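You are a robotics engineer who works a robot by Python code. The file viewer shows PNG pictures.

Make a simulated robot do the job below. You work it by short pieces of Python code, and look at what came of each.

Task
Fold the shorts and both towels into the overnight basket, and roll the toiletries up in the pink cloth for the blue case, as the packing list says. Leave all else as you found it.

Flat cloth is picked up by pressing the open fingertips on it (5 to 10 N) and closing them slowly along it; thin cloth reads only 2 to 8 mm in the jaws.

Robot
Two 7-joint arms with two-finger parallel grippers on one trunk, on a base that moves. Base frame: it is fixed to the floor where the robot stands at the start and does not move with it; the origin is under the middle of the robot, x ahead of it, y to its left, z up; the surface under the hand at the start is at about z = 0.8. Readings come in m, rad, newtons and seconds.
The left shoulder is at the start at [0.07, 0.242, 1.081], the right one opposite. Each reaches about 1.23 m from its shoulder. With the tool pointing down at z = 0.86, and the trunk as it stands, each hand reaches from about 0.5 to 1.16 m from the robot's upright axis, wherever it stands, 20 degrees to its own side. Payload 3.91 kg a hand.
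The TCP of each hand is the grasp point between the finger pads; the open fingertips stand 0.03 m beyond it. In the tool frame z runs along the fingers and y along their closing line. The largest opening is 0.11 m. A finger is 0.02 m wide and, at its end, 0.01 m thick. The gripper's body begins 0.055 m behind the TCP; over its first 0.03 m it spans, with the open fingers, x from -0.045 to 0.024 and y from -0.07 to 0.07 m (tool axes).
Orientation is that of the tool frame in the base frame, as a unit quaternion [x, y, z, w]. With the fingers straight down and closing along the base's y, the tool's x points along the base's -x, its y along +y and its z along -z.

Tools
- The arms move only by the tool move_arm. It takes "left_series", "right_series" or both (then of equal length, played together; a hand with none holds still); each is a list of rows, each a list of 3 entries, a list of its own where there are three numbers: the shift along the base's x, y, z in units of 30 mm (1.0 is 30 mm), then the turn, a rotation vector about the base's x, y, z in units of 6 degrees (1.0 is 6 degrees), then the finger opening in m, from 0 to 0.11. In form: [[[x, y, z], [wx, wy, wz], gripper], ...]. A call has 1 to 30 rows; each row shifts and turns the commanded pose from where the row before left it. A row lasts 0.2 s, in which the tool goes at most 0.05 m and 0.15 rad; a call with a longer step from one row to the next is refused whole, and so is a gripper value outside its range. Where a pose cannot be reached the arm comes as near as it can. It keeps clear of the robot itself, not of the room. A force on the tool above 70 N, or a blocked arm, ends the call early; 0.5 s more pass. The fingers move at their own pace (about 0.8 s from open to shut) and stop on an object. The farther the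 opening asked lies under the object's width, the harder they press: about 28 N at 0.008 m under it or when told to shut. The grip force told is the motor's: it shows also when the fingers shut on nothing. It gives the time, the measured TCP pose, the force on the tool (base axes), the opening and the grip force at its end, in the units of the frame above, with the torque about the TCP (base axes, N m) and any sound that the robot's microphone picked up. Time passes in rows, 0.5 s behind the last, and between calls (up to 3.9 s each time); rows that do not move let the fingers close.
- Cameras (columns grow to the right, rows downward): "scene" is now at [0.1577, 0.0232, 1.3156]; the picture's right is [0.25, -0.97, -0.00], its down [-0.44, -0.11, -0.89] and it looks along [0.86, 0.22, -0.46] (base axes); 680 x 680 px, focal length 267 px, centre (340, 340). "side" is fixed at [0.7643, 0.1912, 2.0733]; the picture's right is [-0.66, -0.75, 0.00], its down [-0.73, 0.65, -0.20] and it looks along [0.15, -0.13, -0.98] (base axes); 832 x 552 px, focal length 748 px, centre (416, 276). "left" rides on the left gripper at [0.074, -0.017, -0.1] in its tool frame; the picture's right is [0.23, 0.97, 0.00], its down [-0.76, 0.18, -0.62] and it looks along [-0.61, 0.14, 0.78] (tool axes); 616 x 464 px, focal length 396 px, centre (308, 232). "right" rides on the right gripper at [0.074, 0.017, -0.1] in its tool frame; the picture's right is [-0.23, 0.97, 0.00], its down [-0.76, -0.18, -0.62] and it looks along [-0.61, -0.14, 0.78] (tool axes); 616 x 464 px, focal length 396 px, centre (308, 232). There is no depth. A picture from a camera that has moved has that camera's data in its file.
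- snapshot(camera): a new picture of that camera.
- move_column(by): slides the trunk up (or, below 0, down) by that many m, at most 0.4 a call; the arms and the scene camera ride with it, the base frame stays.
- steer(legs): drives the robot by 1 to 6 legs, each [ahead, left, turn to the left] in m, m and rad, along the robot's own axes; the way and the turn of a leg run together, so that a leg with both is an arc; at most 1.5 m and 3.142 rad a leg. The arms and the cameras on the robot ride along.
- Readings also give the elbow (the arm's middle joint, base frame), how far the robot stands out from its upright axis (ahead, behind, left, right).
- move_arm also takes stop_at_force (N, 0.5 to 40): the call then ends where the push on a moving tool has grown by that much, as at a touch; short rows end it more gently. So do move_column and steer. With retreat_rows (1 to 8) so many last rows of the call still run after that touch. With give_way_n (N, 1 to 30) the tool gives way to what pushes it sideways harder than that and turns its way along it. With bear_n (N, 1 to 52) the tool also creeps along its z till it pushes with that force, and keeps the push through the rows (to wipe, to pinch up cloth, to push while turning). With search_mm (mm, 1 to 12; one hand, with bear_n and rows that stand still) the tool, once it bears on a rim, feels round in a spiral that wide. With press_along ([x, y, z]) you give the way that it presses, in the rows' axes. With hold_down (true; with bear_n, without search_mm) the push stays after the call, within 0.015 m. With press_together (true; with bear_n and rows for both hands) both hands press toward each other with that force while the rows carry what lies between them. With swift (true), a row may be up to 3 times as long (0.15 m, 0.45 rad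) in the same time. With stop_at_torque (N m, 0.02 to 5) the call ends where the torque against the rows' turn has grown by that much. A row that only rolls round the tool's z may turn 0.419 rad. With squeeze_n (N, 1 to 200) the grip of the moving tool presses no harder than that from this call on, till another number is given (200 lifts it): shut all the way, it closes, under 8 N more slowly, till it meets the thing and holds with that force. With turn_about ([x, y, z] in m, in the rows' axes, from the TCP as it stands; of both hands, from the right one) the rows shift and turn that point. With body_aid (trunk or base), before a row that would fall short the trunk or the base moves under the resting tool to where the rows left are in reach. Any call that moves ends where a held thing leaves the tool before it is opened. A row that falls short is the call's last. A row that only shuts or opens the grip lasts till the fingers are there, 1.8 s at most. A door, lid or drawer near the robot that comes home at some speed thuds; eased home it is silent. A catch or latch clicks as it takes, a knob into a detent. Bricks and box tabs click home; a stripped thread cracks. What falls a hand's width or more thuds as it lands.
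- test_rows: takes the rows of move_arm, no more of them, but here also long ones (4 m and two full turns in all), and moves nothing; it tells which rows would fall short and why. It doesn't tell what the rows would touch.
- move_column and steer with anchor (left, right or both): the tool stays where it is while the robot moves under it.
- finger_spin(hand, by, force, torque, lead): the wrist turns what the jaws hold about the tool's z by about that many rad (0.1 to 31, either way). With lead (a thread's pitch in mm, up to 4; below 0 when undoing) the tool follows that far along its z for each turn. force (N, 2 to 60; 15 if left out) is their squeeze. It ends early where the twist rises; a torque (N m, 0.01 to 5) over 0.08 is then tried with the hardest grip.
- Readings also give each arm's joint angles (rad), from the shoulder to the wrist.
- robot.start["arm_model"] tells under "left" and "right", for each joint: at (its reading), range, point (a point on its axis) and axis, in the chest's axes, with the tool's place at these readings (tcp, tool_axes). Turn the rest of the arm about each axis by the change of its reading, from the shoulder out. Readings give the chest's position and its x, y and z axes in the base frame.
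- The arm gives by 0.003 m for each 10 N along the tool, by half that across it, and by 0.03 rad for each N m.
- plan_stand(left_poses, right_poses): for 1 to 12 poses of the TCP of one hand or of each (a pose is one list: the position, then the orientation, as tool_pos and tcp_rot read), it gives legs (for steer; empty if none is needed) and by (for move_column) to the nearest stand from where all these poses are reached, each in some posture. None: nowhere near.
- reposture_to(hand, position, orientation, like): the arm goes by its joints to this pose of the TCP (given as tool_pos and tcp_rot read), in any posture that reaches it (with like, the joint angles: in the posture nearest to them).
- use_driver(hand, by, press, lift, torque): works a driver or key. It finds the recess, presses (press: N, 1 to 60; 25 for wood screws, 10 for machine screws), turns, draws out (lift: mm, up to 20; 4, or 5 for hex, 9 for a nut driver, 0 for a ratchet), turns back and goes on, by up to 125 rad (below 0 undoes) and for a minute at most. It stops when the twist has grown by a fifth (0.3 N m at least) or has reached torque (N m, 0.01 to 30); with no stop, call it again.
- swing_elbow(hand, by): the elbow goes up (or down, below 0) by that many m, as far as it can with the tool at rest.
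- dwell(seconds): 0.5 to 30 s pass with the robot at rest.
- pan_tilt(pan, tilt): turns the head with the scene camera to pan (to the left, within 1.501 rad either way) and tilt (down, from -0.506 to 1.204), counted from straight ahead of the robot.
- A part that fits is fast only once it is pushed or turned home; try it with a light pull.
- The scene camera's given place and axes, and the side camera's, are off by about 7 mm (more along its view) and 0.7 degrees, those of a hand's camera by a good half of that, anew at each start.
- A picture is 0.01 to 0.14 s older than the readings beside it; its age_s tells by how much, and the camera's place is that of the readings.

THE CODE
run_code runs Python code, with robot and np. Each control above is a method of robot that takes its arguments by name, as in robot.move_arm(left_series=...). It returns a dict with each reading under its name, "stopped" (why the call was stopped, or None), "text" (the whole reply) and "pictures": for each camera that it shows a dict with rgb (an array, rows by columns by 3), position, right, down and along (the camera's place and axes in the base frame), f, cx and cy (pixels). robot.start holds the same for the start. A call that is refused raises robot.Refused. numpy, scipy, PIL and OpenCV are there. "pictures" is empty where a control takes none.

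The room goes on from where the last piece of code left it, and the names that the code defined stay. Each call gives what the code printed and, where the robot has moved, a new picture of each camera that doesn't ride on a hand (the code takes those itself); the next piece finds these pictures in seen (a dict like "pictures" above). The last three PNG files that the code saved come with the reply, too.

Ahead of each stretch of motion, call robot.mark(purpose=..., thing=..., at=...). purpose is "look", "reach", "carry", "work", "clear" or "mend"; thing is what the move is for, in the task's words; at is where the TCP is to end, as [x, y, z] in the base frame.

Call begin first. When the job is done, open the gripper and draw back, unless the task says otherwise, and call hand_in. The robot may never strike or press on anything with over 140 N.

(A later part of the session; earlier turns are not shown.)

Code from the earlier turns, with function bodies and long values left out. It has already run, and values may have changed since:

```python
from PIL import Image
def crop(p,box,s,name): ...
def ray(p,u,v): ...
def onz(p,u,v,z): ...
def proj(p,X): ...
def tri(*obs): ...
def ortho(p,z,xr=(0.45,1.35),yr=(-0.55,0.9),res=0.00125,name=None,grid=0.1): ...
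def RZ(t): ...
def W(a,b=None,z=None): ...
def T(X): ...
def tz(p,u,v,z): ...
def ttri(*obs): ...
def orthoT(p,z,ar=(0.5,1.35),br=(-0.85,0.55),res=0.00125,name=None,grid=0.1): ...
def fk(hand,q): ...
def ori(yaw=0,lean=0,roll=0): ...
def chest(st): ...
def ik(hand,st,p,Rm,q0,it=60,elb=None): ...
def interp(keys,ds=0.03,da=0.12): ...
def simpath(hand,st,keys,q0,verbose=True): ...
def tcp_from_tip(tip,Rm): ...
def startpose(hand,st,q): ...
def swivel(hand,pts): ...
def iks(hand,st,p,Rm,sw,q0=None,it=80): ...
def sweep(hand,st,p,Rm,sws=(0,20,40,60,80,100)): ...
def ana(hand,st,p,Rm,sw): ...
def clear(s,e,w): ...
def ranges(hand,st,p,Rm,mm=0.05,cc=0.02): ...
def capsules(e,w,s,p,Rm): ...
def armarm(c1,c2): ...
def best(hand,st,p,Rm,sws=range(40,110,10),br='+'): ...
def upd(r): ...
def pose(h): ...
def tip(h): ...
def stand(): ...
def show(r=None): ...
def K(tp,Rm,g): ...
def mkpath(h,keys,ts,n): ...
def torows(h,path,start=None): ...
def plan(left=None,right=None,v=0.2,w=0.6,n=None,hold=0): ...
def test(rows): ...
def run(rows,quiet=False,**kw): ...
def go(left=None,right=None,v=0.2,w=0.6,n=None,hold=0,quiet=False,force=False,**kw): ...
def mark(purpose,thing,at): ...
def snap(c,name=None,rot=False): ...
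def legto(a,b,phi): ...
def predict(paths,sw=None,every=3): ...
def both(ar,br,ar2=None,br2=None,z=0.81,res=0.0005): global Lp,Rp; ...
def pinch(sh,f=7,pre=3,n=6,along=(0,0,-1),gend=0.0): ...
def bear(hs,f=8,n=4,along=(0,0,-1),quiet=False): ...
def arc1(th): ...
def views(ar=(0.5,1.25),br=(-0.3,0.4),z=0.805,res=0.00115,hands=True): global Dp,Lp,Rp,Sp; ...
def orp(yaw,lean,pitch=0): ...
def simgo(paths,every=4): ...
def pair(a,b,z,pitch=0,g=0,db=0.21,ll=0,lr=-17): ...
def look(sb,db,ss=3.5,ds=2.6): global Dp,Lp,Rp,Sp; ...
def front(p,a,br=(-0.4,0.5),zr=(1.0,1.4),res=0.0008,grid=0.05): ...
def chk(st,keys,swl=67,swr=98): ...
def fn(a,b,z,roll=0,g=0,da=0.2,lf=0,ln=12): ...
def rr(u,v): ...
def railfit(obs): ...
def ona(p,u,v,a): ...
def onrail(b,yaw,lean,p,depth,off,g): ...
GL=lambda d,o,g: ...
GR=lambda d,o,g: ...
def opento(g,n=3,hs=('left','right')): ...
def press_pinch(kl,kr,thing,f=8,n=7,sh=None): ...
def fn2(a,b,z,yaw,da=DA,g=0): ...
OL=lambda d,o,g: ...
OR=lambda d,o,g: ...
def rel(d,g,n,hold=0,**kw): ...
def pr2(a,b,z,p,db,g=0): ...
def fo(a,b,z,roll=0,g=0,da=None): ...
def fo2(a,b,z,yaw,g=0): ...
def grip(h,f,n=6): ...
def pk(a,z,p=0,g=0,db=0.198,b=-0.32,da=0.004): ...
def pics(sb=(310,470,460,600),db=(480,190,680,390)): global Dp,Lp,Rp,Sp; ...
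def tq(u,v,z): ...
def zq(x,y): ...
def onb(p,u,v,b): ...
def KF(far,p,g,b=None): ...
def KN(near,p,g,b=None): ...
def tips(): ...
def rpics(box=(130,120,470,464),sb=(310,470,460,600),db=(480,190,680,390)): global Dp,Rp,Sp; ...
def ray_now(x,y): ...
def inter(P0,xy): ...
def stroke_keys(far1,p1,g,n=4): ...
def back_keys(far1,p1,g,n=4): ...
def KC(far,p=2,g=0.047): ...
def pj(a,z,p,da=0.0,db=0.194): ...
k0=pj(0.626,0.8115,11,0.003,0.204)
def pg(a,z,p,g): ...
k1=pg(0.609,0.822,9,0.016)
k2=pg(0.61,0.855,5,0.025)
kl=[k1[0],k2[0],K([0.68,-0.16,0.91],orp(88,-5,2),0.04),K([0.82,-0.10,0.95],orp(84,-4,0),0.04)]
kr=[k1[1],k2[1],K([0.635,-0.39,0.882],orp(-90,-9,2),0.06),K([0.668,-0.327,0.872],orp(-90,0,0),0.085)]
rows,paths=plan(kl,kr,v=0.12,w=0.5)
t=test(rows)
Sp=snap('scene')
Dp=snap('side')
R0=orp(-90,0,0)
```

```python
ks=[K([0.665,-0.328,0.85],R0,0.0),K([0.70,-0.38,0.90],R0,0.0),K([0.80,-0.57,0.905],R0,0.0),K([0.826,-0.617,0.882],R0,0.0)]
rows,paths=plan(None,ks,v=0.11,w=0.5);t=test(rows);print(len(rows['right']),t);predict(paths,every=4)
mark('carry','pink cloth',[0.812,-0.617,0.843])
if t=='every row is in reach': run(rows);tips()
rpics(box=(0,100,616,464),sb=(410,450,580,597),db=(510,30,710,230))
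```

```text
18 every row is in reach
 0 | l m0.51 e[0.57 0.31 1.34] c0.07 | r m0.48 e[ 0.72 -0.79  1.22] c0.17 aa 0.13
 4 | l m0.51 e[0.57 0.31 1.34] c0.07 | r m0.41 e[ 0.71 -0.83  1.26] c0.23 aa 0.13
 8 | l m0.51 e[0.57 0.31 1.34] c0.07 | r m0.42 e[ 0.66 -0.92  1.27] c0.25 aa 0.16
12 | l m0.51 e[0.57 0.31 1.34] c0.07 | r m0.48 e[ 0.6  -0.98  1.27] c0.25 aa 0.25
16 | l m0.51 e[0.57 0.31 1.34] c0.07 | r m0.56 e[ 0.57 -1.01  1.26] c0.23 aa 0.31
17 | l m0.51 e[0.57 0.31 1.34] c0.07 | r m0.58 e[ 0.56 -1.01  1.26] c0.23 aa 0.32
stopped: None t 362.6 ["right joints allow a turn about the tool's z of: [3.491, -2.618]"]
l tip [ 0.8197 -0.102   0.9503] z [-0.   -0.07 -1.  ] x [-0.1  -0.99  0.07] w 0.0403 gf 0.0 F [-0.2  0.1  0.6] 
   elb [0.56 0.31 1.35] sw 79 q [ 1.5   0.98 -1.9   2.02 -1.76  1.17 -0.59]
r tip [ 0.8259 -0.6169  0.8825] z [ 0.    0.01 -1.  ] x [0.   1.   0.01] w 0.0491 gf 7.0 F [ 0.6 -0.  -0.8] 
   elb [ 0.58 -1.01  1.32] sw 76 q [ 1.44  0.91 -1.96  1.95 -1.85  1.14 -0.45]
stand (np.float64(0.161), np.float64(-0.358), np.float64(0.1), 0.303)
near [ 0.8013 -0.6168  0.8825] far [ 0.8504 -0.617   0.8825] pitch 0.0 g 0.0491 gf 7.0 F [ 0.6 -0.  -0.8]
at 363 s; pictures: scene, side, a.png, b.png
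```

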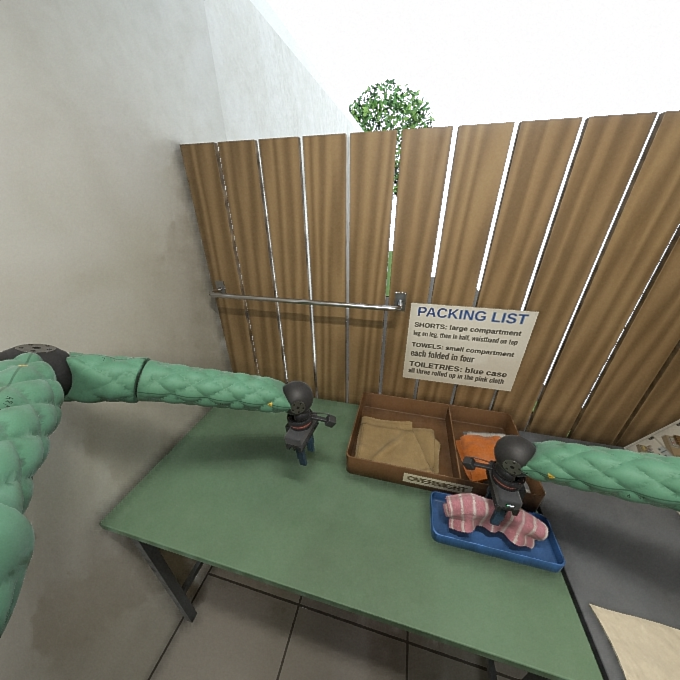

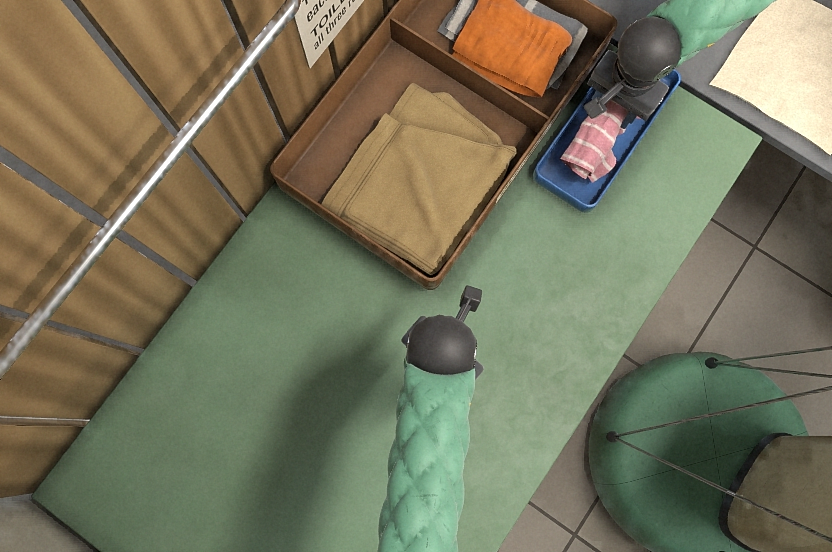

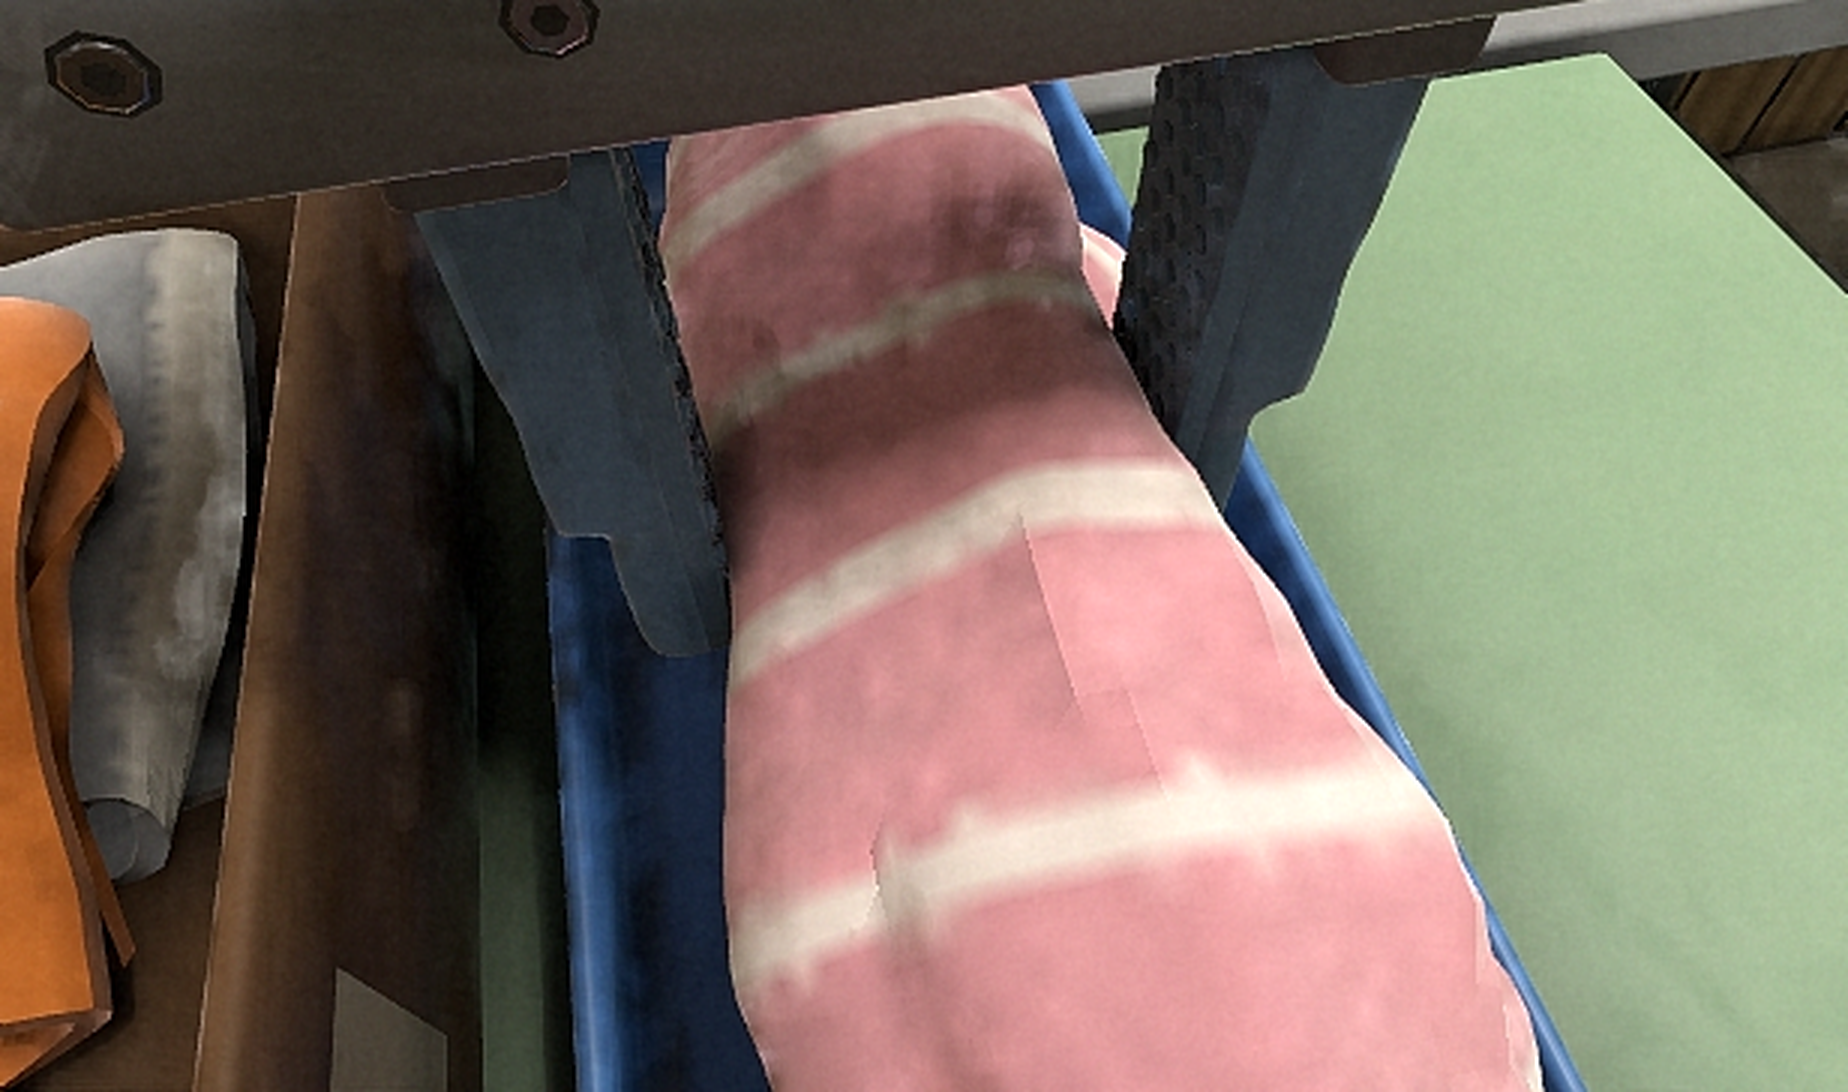

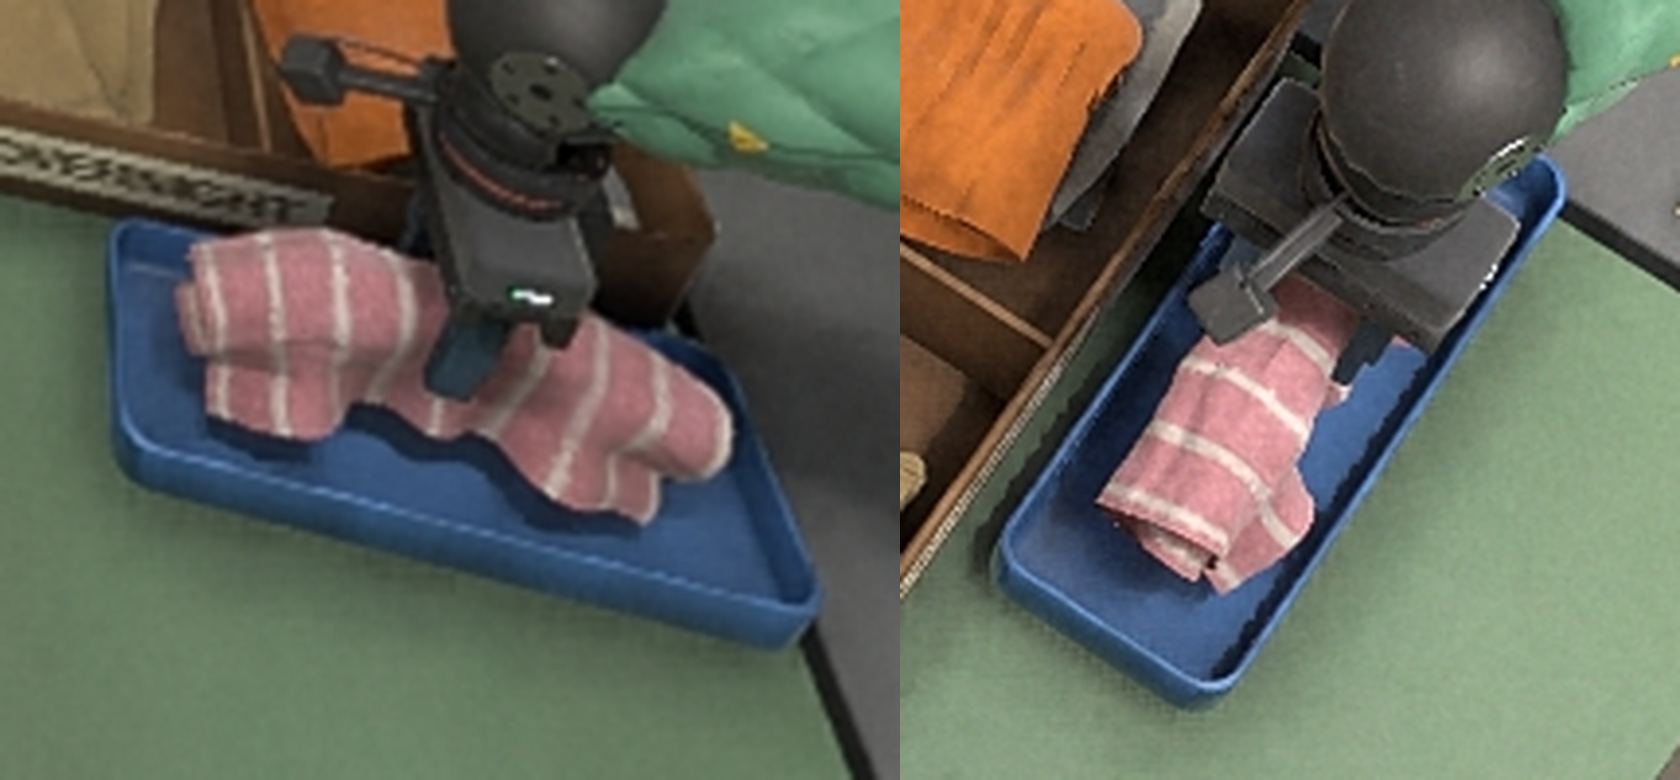

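```python
for nm,xy in[('far rim outer',(558,700)),('far rim inner',(590,700)),('far outer2',(575,1050)),('far inner2',(612,1050)),('near rim outer',(1368,670)),('near rim inner',(1345,675)),('near outer2',(1265,470)),('near outer3',(1570,1085))]:
    print(nm,[tq(xy[0]/3,100+xy[1]/3,z)[:2] for z in(0.835,0.845)])
# rim height from scene + side: near-left rim and tail tips
S=lambda x,y:(Sp,410+x/900*170,450+y/780*147);D=lambda x,y:(Dp,510+(x-900)/3.9,30+y/3.9)
print('tail left corner',ttri(S(207,415),D(1222,592)),'tail bulge',ttri(S(305,440),D(1312,520)),'roll left front',ttri(S(190,243),D(1098,502)))
print('rim corner',ttri(S(135,455),D(1212,690)))
```

```text
far rim outer [array([ 0.8811, -0.6322]), array([ 0.8789, -0.6272])]
far rim inner [array([ 0.8761, -0.631 ]), array([ 0.8743, -0.6261])]
far outer2 [array([ 0.8811, -0.5815]), array([ 0.879 , -0.5794])]
far inner2 [array([ 0.8763, -0.5804]), array([ 0.8744, -0.5783])]
near rim outer [array([ 0.7533, -0.6075]), array([ 0.7583, -0.6039])]
near rim inner [array([ 0.7573, -0.6076]), array([ 0.7621, -0.604 ])]
near outer2 [array([ 0.7537, -0.6478]), array([ 0.7587, -0.642 ])]
near outer3 [array([ 0.7541, -0.5476]), array([ 0.759 , -0.5473])]
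tail left corner (array([ 0.7791, -0.5115,  0.8504]), [[-1.1, 0.3], [0.5, -1.6]]) tail bulge (array([ 0.7645, -0.5505,  0.8753]), [[-0.9, 0.2], [0.5, -1.3]]) roll left front (array([ 0.8452, -0.5026,  0.884 ]), [[-1.4, 0.4], [0.8, -2.4]])
rim corner (array([ 0.7589, -0.4772,  0.8365]), [[-1.4, 0.4], [0.6, -2.1]])
at 363 s; pictures: none, as the robot has not moved
```

```python
BB=-0.617
def KK(a,z,p): return K([a,BB,z],orp(-90,0,p),0.0)
ks=[KK(0.838,0.864,21),KK(0.839,0.843,24),KK(0.825,0.828,20),KK(0.815,0.8195,10),KK(0.813,0.813,1)]
rows,paths=plan(None,ks,v=0.04,w=0.45);t=test(rows);print(len(rows['right']),t);predict(paths,every=4)
mark('carry','pink cloth',[0.8125,BB,0.843])
if t=='every row is in reach': run(rows,stop_at_force=5);tips()
rpics(box=(0,100,616,464),sb=(410,450,580,597),db=(510,30,710,230))
```

```text
13 every row is in reach
 0 | l m0.51 e[0.57 0.31 1.34] c0.07 | r m0.56 e[ 0.59 -1.01  1.32] c0.22 aa 0.32
 4 | l m0.51 e[0.57 0.31 1.34] c0.07 | r m0.47 e[ 0.57 -1.02  1.3 ] c0.19 aa 0.32
 8 | l m0.51 e[0.57 0.31 1.34] c0.07 | r m0.49 e[ 0.57 -1.02  1.28] c0.16 aa 0.32
12 | l m0.51 e[0.57 0.31 1.34] c0.07 | r m0.61 e[ 0.59 -1.    1.28] c0.16 aa 0.32
12 | l m0.51 e[0.57 0.31 1.34] c0.07 | r m0.61 e[ 0.59 -1.    1.28] c0.16 aa 0.32
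stopped: stopped in row 13 (right hand): the force on the tool changed by as much as was asked; the commanded pose now lies on the row's line, as far along as the tool got t 366.9 ["right joints allow a turn about the tool's z of: [3.491, -2.793]", "stopped in row 13 (right hand): the force on the tool changed by as much as was asked; the commanded pose now lies on the row's line, as far along as the tool got"]
l tip [ 0.8194 -0.1019  0.9506] z [-0.   -0.07 -1.  ] x [-0.1  -0.99  0.07] w 0.0403 gf 0.1 F [-0.2 -0.1  0.8] 
   elb [0.56 0.31 1.35] sw 79 q [ 1.5   0.98 -1.9   2.02 -1.76  1.17 -0.6 ]
r tip [ 0.8126 -0.616   0.8161] z [ 0.06  0.   -1.  ] x [-0.  1.  0.] w 0.0493 gf 7.6 F [ 1.2 -0.2  1.4] 
   elb [ 0.59 -1.    1.3 ] sw 73 q [ 1.38  0.88 -2.02  1.93 -2.    1.04 -0.37]
stand (np.float64(0.161), np.float64(-0.358), np.float64(0.1), 0.302)
near [ 0.788  -0.6161  0.8148] far [ 0.8373 -0.616   0.8175] pitch 3.2 g 0.0493 gf 7.6 F [ 1.2 -0.2  1.4]
at 367 s; pictures: scene, side, a.png, b.png
```

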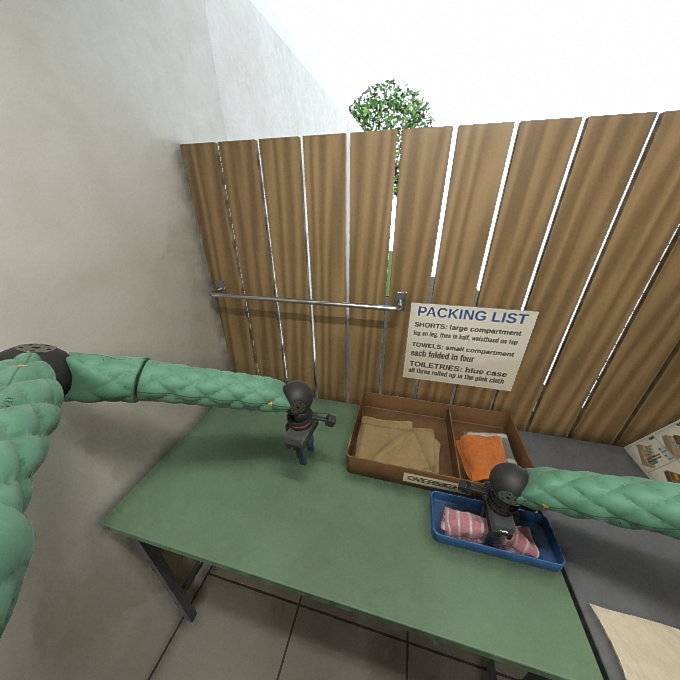

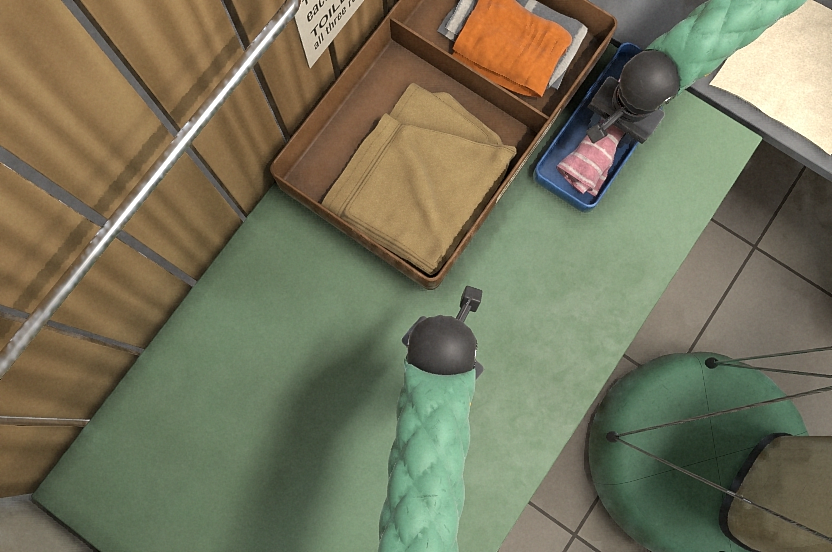

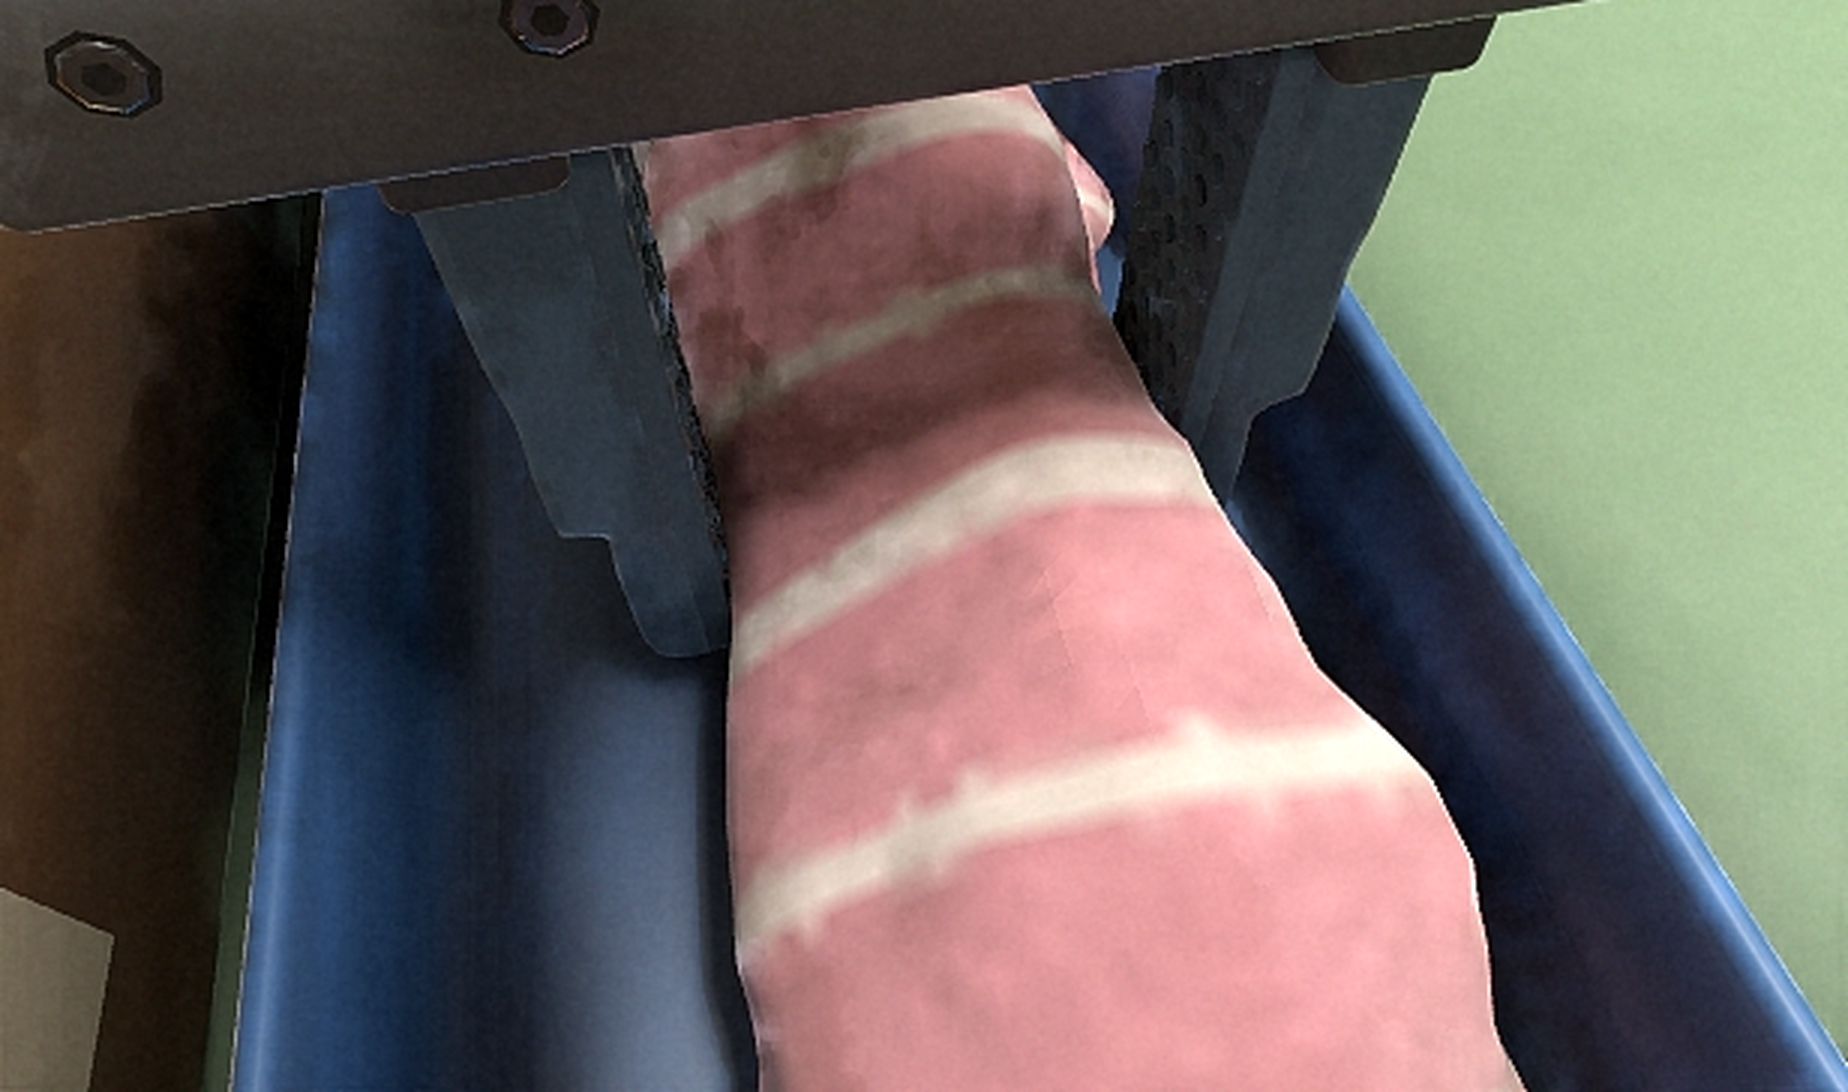

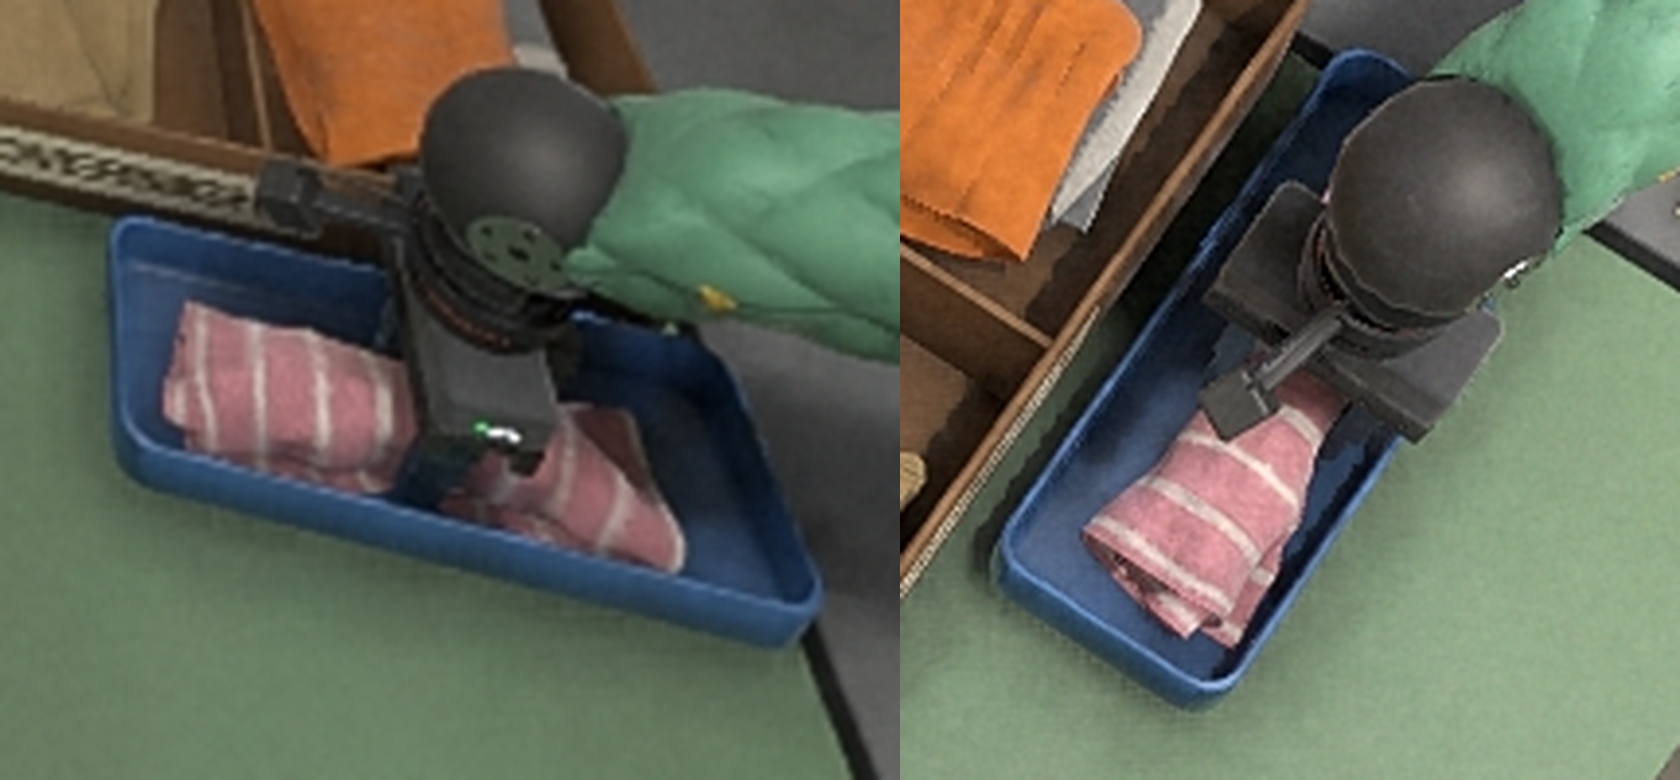

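```python
mark('clear','pink cloth',[0.70,-0.63,1.02])
rel({'right':[0.0055,0,0]},0.07,2,hold=1,quiet=True);tips()
ks=[K([0.8185,BB,0.835],orp(-90,0,1),0.07),K([0.8175,BB,0.872],orp(-90,0,0),0.072),K([0.78,-0.622,0.94],orp(-86,-3,2),0.075),K([0.70,-0.63,0.99],orp(-80,-6,2),0.075)]
go(None,ks[:2],v=0.05,quiet=True)
Rp1=snap('right')
go(None,ks[2:],v=0.15,quiet=True);show()
Rp=snap('right');Image.fromarray(np.hstack([Rp1['rgb'][::-1,::-1],Rp['rgb'][::-1,::-1]])).save('a.png')
Sp=snap('scene');Dp=snap('side');crop(Sp,(410,460,580,590),7,'b.png');crop(Dp,(510,30,710,230),5,'c.png')
```

```text
near [ 0.7834 -0.6164  0.8125] far [ 0.8534 -0.6163  0.8174] pitch 4.0 g 0.0702 gf 0.1 F [ 0.4  0.3 -0.1]
l tip [ 0.8197 -0.1025  0.951 ] z [-0.   -0.07 -1.  ] x [-0.1  -0.99  0.07] w 0.0403 gf 0.0 F [0.  0.2 0.8] 
   elb [0.56 0.31 1.35] sw 79 q [ 1.5   0.98 -1.9   2.02 -1.75  1.17 -0.6 ]
r tip [ 0.7001 -0.6298  0.9905] z [ 0.02  0.11 -0.99] x [-0.17  0.98  0.1 ] w 0.0742 gf 0.0 F [ 0.3 -0.4  0.5] 
   elb [ 0.48 -1.08  1.37] sw 78 q [ 1.58  1.16 -1.98  2.31 -1.83  1.16 -0.55]
stand (np.float64(0.161), np.float64(-0.358), np.float64(0.1), 0.301)
at 372 s; pictures: scene, side, a.png, b.png, c.png
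```

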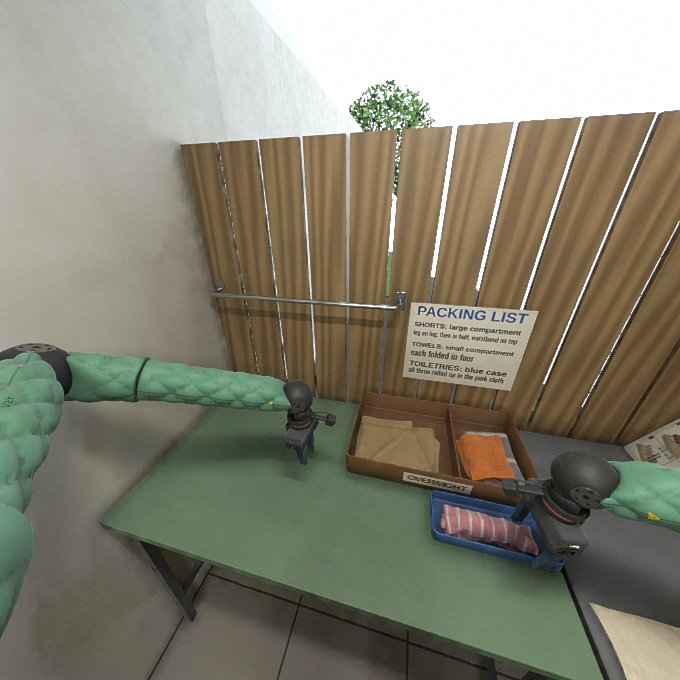

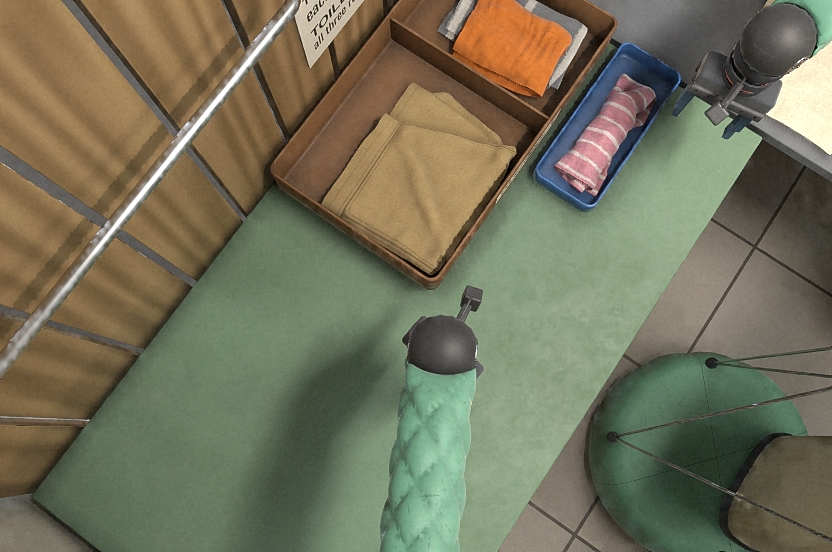

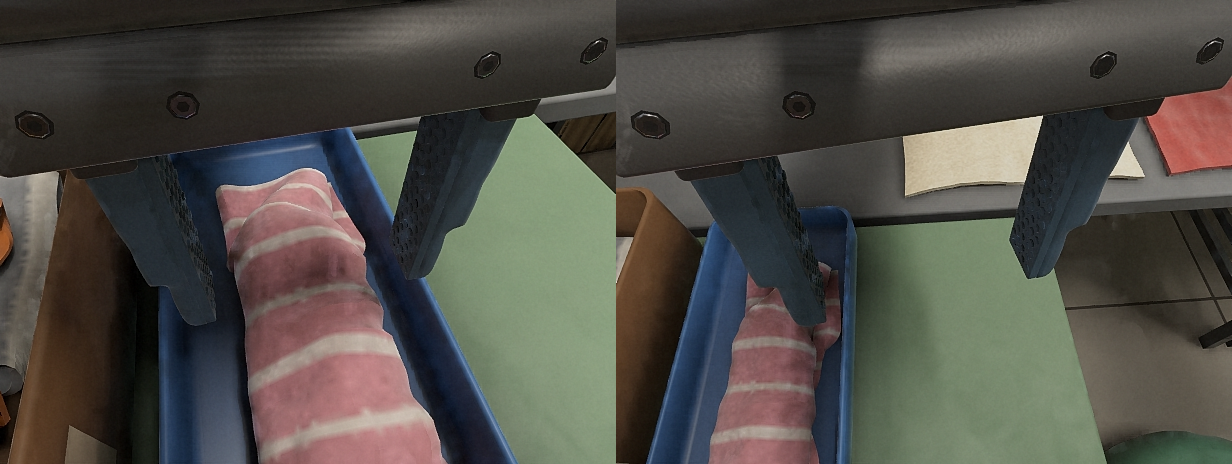

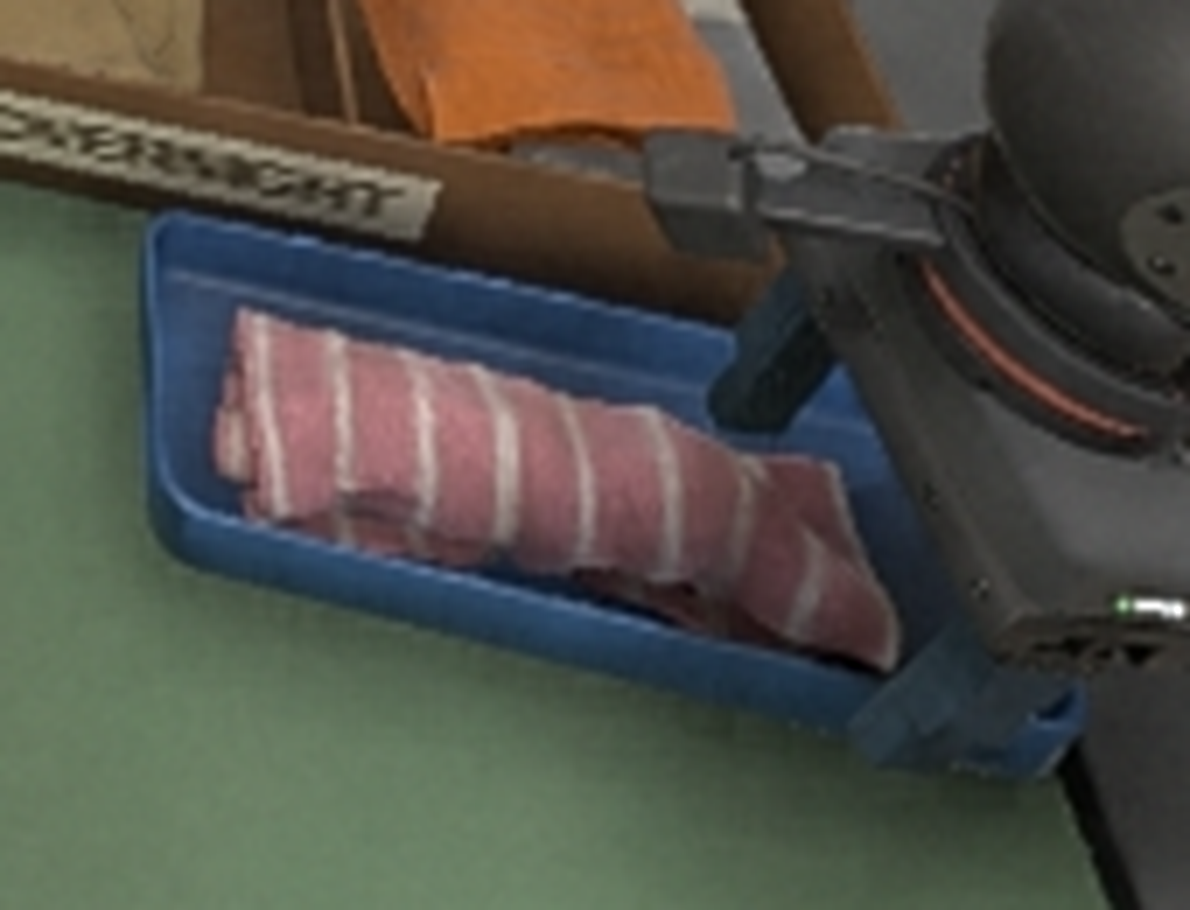

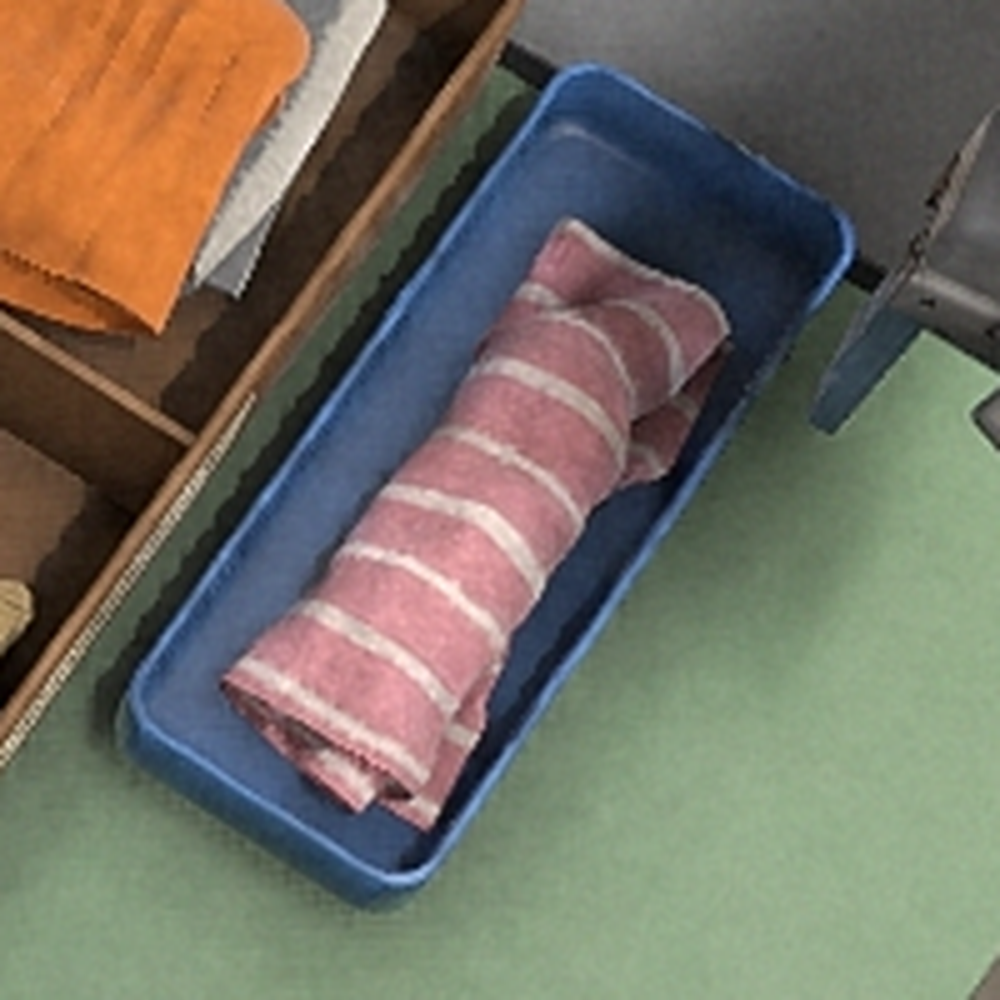

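```python
S0=robot.start['pictures']['side'];Dp=snap('side')
Image.fromarray(np.hstack([S0['rgb'],Dp['rgb']])).save('a.png')
views(ar=(0.55,1.27),br=(-0.85,-0.15),z=0.82,res=0.0009,hands=False)
crop(Dp,(300,0,640,300),3.4,'c.png')
```

```text
at 372 s; pictures: a.png, b.png, c.png
```

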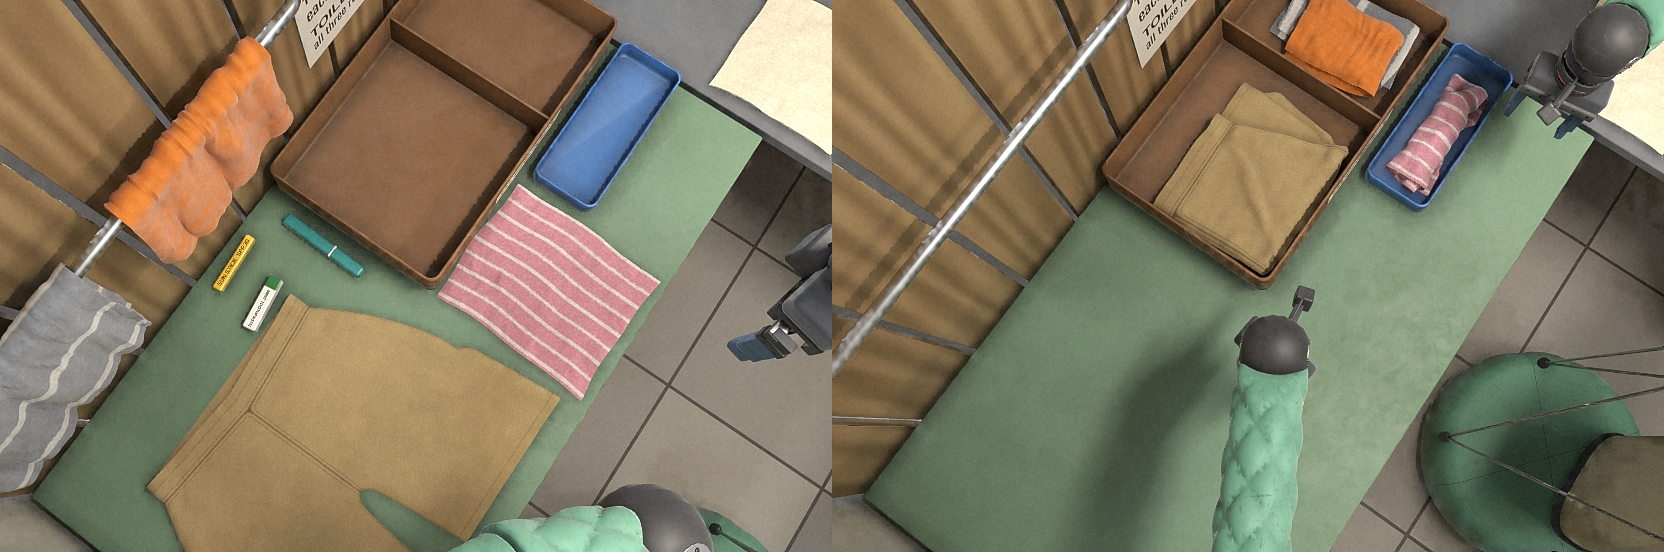

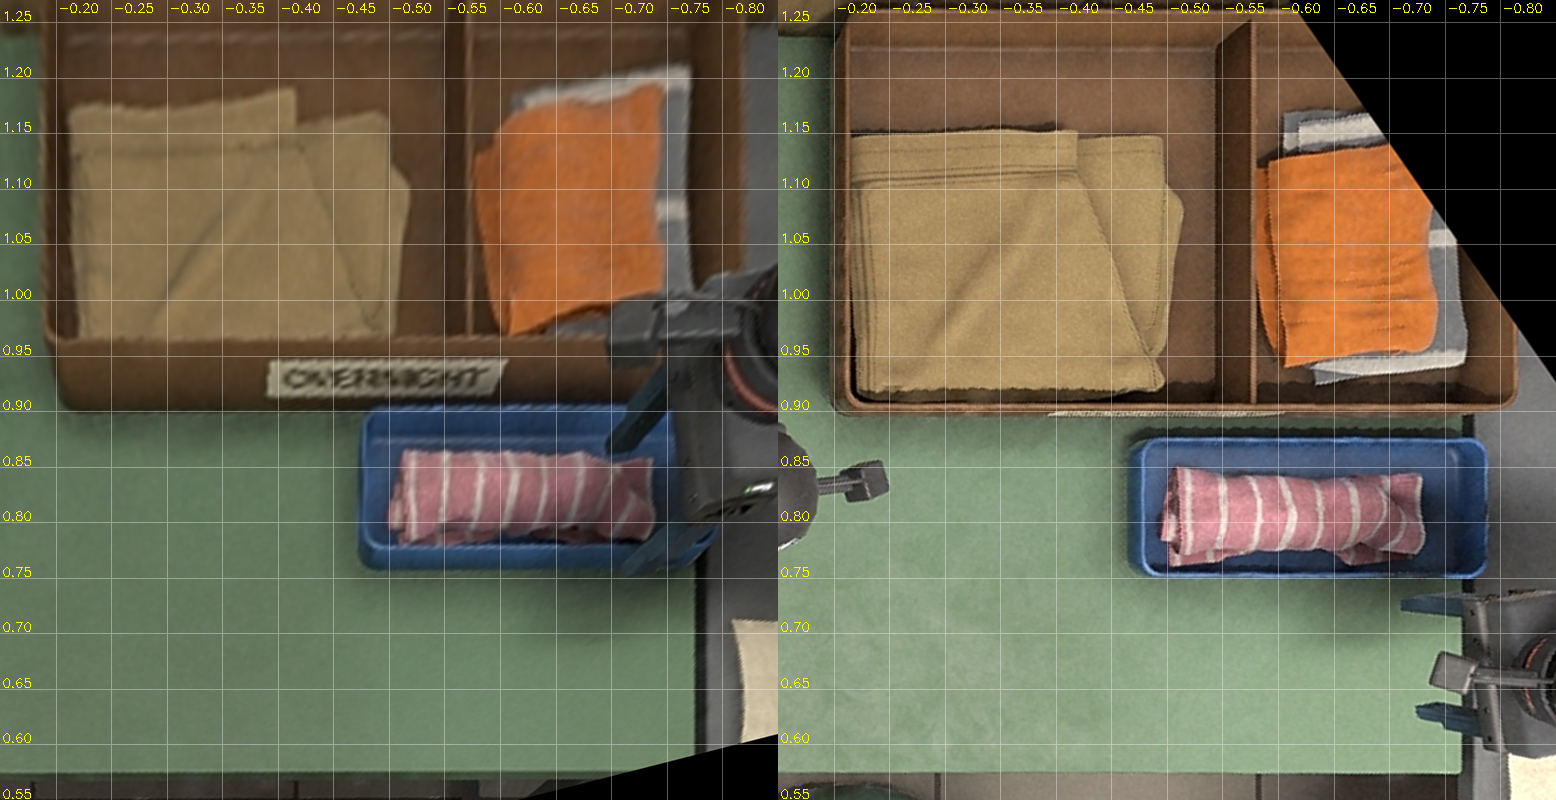

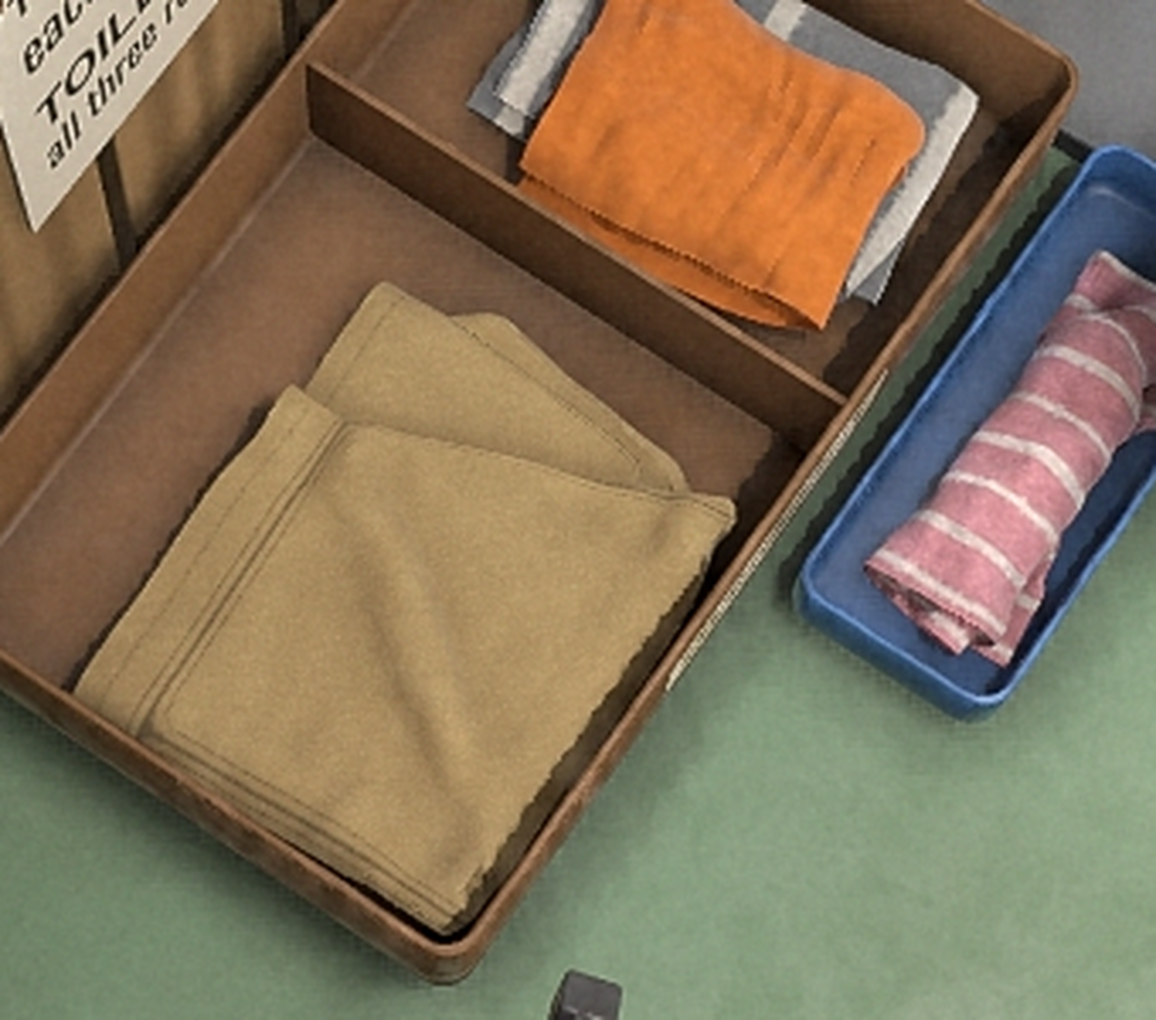

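Request:
hand_in()

```text
Handed in.
```

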